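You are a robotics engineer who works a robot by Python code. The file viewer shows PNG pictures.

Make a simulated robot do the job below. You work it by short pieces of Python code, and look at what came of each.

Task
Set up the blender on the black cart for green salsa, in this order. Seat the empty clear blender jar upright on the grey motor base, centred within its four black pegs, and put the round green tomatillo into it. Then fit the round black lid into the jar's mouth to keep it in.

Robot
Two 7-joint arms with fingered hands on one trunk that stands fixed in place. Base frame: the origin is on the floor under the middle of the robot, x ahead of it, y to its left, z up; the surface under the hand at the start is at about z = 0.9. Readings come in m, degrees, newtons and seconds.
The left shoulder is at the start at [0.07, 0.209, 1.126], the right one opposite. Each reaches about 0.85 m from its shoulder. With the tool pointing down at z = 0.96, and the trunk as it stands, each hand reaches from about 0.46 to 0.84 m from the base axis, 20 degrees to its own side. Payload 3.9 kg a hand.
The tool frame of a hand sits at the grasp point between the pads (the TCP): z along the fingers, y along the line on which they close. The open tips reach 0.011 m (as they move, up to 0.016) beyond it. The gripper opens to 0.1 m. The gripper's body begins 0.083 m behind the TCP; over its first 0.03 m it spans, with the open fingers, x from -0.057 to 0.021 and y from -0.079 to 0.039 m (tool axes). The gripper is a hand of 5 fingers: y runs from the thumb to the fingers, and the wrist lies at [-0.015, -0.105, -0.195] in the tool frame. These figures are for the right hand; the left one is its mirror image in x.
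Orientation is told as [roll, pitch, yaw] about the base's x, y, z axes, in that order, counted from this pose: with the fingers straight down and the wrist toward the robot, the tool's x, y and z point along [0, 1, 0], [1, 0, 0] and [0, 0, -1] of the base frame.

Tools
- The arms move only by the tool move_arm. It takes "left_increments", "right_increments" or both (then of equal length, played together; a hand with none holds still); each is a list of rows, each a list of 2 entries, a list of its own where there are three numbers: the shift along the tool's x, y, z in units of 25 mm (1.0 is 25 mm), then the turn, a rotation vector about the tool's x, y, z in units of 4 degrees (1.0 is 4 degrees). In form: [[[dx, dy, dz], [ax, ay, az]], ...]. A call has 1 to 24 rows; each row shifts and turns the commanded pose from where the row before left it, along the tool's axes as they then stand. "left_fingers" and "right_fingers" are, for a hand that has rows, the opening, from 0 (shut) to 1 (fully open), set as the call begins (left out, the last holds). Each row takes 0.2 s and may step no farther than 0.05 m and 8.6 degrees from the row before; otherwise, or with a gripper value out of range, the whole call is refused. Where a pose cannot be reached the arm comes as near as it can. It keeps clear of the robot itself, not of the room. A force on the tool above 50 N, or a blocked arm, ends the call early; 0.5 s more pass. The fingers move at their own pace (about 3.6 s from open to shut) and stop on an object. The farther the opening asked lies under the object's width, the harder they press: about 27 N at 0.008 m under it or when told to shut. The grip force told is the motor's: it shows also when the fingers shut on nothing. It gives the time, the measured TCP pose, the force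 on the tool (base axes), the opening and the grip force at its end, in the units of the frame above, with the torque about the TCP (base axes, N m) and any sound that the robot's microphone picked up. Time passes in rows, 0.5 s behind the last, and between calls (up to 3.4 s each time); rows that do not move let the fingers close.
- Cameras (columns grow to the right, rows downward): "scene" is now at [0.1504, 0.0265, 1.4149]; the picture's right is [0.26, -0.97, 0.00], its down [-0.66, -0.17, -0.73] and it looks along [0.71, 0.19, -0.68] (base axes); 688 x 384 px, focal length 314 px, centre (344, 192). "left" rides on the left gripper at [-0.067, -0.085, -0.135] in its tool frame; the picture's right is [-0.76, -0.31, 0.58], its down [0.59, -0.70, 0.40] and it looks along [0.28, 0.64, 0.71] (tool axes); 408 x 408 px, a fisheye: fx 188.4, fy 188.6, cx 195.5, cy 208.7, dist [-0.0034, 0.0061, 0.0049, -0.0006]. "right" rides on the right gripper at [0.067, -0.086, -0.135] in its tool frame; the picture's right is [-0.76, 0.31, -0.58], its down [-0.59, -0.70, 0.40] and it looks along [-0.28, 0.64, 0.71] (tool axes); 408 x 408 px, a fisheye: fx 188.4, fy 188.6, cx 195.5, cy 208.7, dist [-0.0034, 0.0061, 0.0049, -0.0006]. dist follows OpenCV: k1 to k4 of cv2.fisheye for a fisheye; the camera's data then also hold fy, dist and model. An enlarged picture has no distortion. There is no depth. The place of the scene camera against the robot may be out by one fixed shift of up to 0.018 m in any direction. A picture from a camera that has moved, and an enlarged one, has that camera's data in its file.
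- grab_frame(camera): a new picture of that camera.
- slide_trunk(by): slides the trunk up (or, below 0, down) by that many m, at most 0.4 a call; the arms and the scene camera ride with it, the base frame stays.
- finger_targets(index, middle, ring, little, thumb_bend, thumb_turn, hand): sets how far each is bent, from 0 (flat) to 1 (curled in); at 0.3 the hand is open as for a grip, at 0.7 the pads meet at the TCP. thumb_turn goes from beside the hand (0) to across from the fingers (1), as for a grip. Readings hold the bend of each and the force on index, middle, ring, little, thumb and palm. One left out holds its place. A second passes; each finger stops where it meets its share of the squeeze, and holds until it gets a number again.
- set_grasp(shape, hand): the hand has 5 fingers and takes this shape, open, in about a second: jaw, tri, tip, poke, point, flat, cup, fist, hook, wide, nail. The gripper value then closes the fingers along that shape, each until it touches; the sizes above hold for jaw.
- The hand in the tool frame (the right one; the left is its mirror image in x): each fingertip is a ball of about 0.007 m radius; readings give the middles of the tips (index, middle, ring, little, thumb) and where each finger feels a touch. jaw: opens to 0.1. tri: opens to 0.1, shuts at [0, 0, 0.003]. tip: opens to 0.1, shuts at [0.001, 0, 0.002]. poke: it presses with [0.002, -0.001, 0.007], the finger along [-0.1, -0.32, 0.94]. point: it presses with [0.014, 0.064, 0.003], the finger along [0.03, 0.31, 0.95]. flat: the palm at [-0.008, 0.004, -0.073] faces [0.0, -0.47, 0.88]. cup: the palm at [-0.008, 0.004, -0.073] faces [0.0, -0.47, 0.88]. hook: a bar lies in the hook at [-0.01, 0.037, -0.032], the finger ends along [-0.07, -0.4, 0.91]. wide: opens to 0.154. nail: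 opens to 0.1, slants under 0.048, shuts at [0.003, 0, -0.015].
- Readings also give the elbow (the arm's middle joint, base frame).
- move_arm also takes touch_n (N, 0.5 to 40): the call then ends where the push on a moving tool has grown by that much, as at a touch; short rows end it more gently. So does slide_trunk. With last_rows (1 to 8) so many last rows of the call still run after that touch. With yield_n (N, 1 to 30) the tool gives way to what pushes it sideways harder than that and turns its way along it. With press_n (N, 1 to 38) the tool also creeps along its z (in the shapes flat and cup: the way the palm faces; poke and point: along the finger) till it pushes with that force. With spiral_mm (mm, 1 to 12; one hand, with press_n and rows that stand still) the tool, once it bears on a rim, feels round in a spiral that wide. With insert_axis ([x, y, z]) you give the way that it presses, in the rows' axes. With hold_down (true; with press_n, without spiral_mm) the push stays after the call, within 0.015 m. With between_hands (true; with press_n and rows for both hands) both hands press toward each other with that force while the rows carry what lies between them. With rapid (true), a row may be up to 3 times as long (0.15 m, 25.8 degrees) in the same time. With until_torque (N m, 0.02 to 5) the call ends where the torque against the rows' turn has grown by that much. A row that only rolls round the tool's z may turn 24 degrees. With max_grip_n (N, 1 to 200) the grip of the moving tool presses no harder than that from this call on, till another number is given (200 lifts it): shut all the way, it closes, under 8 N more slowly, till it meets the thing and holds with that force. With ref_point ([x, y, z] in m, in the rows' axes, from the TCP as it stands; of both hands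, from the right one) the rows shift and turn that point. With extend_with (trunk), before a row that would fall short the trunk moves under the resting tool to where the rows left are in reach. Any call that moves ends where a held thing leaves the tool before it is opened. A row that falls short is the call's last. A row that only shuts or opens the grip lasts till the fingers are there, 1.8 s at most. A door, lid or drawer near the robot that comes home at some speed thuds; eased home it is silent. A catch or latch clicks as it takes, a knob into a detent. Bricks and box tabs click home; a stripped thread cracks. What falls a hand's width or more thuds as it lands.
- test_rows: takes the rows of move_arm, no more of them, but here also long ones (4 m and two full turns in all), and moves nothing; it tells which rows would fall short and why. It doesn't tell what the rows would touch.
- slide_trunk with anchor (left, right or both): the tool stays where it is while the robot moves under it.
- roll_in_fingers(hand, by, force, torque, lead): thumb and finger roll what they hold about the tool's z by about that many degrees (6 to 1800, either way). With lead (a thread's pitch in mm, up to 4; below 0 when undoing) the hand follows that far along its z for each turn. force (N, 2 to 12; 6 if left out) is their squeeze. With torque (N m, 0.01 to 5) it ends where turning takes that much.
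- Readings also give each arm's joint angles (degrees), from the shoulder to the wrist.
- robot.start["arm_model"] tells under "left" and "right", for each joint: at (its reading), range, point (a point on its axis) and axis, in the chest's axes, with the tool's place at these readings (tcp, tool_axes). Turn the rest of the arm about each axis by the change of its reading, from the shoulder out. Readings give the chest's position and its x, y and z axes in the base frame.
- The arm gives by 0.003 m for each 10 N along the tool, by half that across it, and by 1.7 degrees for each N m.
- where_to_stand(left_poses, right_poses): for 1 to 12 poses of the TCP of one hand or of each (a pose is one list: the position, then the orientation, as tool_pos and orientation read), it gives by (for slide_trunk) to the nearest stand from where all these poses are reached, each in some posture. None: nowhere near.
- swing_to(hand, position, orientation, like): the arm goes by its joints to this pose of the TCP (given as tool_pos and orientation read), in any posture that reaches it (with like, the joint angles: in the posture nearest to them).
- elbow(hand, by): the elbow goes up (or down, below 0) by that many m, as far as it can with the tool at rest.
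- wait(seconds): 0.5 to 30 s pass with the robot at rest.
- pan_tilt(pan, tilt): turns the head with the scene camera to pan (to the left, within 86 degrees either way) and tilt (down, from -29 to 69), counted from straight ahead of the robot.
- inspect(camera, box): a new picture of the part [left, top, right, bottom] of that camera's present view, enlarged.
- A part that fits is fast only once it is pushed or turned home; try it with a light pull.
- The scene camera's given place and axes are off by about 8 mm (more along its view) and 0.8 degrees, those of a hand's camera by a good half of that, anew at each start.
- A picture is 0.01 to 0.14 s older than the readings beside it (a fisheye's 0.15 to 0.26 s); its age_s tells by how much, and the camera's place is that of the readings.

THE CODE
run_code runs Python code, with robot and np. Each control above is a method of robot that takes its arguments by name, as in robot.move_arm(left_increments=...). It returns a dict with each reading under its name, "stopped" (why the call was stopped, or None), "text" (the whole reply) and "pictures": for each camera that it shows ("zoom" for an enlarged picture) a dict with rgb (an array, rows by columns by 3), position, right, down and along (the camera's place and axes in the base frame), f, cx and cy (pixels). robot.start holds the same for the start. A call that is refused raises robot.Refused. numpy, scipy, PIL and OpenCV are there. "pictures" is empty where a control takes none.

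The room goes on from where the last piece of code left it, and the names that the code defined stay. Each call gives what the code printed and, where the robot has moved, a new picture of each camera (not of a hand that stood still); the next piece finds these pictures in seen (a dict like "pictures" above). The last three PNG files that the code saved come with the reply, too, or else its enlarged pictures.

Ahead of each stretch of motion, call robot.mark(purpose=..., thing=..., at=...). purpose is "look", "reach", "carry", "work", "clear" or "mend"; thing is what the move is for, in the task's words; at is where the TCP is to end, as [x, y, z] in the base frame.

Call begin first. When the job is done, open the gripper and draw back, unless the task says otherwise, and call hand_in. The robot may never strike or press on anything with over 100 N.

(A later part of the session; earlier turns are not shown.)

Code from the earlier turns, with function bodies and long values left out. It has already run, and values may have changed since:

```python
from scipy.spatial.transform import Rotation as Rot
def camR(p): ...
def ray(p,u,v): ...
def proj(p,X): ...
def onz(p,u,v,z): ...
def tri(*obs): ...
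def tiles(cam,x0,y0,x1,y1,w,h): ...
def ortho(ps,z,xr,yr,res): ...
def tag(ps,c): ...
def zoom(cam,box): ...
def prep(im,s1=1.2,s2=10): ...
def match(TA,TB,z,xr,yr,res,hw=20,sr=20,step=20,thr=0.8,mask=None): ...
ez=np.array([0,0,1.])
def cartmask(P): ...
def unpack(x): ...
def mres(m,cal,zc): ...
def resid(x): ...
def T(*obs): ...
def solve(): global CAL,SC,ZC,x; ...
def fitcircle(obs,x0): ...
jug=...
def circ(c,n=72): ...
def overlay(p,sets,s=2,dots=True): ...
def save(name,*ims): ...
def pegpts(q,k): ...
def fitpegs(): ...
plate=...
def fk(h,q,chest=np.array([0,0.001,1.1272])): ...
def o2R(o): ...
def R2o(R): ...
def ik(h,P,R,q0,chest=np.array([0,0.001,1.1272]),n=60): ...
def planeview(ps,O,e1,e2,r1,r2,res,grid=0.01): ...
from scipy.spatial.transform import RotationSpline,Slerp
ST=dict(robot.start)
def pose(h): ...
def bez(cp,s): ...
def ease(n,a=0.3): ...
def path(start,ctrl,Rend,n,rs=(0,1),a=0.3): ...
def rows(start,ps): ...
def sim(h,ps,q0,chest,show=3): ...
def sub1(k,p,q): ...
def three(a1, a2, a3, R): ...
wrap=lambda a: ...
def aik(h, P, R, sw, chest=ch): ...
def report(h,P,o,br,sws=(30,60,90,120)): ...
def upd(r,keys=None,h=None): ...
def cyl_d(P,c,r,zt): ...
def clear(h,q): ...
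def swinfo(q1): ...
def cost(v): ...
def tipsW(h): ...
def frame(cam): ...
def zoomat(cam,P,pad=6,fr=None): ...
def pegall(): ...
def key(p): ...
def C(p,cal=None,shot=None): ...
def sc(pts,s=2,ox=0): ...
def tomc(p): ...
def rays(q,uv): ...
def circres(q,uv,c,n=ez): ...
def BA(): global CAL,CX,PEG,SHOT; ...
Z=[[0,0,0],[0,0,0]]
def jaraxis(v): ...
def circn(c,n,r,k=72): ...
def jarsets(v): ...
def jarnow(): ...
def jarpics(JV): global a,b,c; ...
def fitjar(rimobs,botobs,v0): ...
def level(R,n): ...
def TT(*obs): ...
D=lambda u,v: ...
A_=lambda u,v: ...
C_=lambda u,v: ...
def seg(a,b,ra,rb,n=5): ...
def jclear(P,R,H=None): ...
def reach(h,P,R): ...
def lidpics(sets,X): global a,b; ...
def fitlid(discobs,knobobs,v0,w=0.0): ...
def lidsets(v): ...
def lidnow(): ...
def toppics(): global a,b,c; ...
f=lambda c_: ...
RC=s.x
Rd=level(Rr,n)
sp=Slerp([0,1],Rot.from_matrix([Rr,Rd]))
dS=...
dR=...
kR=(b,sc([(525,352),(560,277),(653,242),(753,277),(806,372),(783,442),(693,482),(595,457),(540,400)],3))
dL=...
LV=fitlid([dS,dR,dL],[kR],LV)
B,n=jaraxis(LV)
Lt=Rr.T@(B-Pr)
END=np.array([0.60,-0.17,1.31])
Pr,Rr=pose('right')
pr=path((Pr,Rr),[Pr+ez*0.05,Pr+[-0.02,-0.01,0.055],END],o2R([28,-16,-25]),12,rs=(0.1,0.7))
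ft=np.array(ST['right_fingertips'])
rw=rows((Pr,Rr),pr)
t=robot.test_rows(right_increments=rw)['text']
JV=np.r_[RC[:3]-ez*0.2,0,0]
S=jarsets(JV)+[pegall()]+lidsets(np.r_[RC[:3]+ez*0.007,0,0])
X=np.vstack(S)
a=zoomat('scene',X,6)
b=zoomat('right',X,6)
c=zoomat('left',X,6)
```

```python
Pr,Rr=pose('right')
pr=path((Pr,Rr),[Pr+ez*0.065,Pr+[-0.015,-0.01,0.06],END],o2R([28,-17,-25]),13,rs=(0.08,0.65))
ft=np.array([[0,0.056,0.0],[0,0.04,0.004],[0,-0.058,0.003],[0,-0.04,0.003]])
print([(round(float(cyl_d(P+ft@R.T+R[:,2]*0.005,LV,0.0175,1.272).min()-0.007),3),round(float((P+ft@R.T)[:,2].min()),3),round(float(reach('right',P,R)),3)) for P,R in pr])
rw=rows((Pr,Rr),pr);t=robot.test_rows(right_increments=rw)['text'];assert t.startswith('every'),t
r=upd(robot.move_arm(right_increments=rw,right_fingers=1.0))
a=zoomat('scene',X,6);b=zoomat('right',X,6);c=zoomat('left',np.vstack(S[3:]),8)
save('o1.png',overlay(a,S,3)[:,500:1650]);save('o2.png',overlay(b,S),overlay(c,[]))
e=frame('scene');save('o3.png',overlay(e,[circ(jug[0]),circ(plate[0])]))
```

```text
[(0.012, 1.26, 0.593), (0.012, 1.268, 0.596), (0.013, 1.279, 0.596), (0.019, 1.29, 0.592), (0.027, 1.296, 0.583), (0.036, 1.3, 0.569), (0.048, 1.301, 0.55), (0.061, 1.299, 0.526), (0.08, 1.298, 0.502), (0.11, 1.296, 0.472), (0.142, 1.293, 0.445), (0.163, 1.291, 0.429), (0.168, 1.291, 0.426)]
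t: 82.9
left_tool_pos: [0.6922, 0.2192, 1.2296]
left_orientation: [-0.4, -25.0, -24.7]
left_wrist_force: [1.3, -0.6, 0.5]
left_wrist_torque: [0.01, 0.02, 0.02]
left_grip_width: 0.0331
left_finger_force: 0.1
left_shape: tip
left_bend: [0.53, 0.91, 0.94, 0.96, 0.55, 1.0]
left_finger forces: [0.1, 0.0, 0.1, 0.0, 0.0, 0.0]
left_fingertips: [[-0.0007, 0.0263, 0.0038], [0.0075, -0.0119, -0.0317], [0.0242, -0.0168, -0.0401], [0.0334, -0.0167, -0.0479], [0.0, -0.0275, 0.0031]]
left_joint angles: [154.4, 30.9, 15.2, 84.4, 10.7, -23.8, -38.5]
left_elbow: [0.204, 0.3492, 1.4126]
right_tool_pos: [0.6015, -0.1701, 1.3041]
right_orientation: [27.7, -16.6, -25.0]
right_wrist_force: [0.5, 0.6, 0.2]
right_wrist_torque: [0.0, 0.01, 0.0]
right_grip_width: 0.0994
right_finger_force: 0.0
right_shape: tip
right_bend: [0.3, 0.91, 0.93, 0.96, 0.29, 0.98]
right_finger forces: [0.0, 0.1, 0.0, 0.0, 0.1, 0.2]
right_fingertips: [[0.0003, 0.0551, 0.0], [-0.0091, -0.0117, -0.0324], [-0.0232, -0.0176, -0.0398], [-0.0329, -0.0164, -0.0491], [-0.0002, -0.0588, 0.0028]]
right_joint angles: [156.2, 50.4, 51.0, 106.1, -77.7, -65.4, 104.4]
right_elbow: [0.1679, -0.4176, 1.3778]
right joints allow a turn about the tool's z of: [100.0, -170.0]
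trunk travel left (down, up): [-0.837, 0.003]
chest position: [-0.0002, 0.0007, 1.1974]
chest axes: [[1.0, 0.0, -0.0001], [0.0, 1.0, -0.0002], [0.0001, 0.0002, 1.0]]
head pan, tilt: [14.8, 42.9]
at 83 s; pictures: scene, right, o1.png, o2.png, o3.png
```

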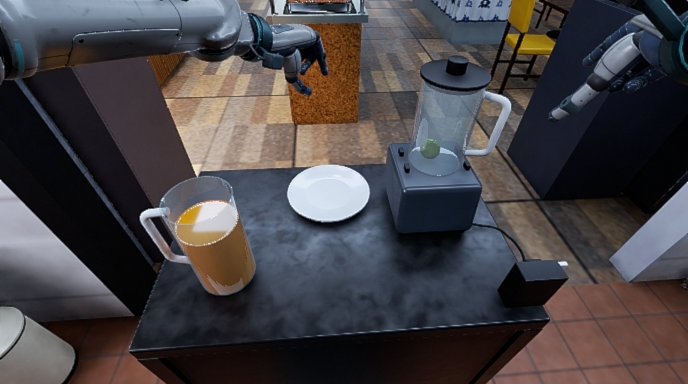

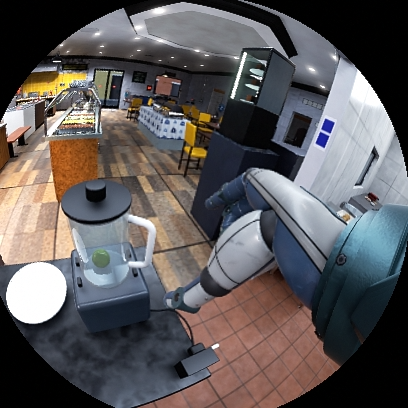

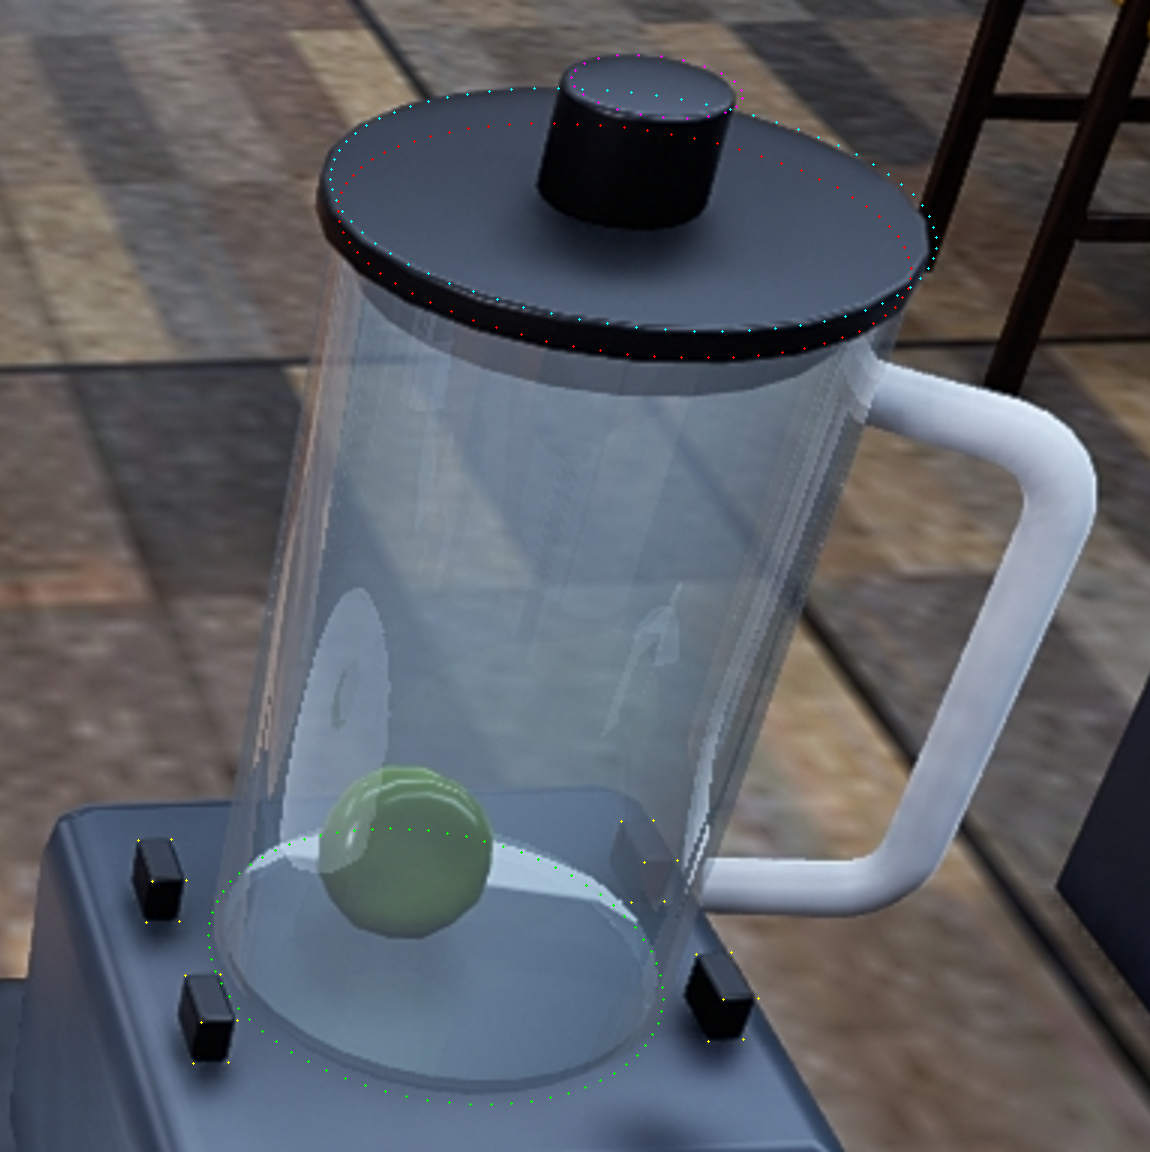

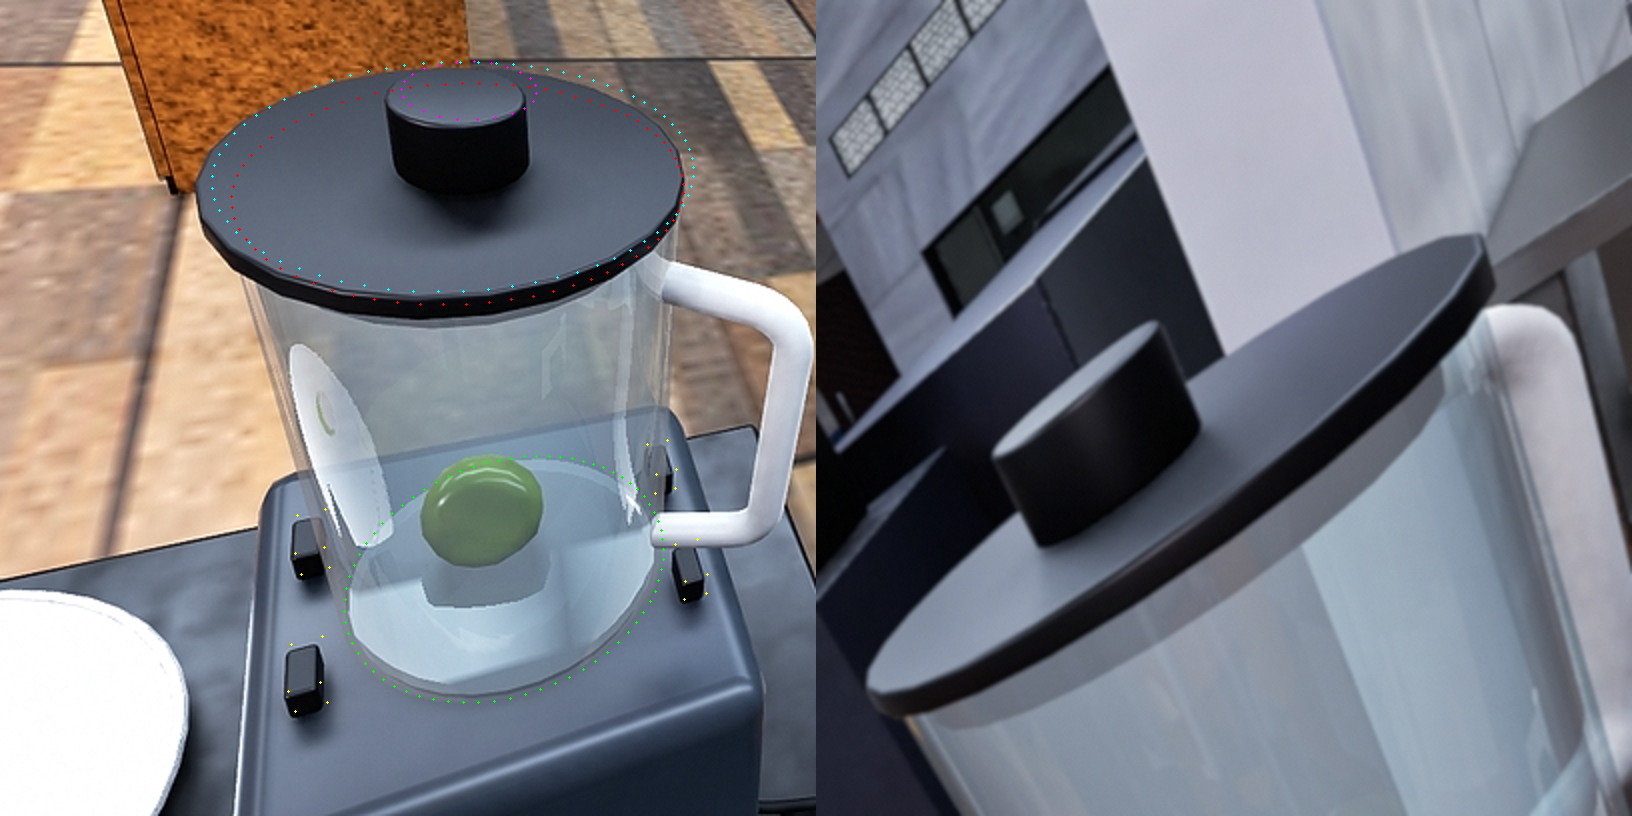

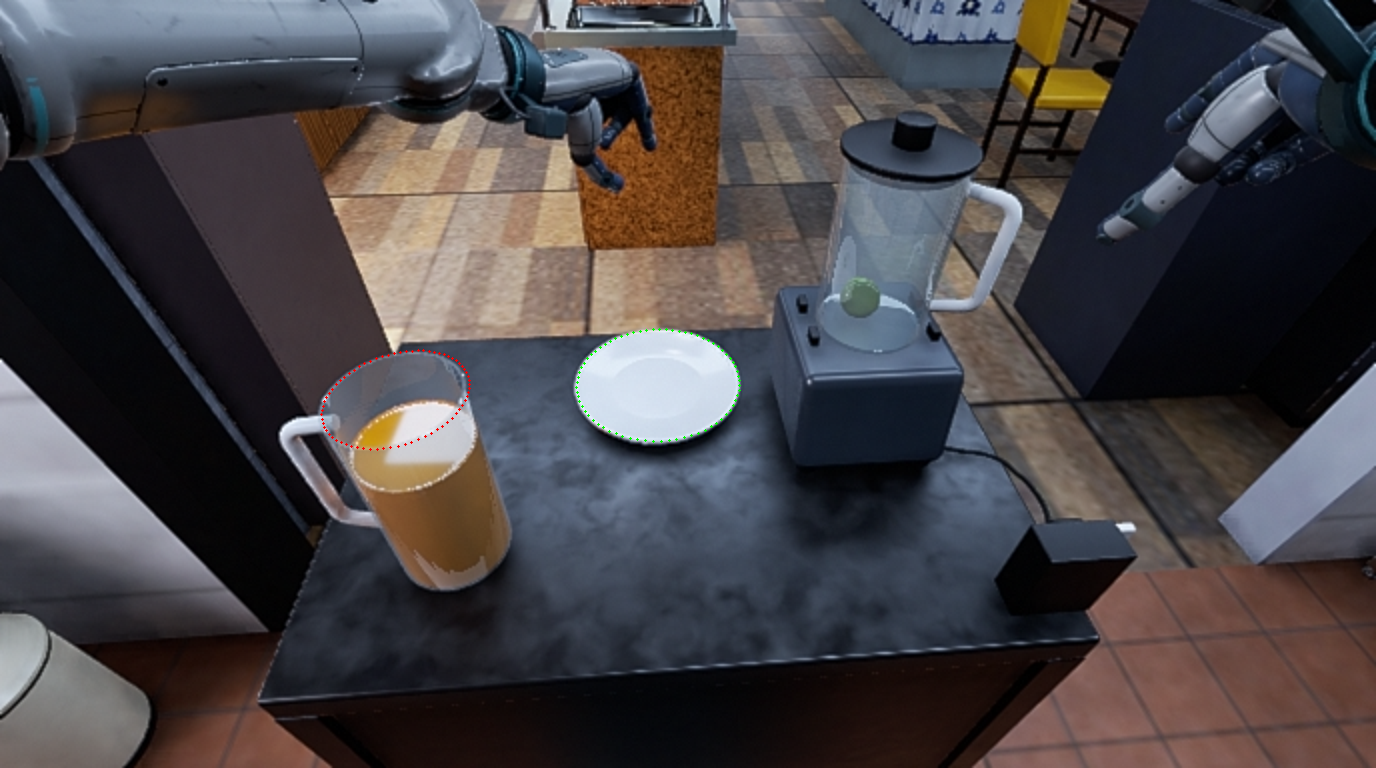

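```python
robot.mark(purpose='clear',thing='round green tomatillo',at=pose('left')[0].round(3).tolist())
r=robot.move_arm(left_increments=[Z],left_fingers=1.0);print(r['stopped'],r['left_grip_width'],r['left_finger forces'])
```

```text
None 0.0999 [0.0, 0.0, 0.0, 0.1, 0.0, 0.1]
at 84 s; pictures: scene, left
```

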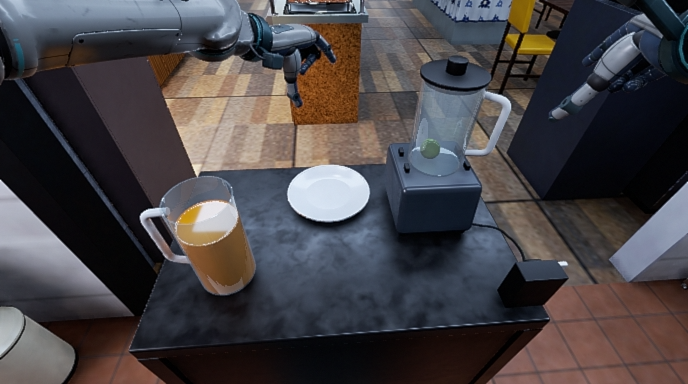

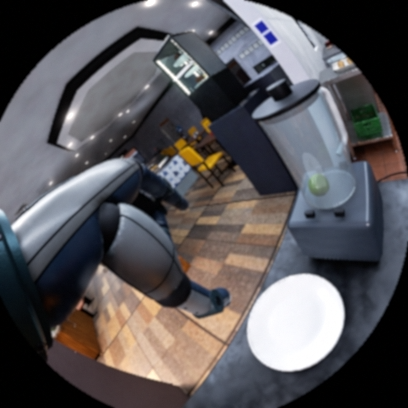

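Request:
hand_in()

```text
Handed in.
```

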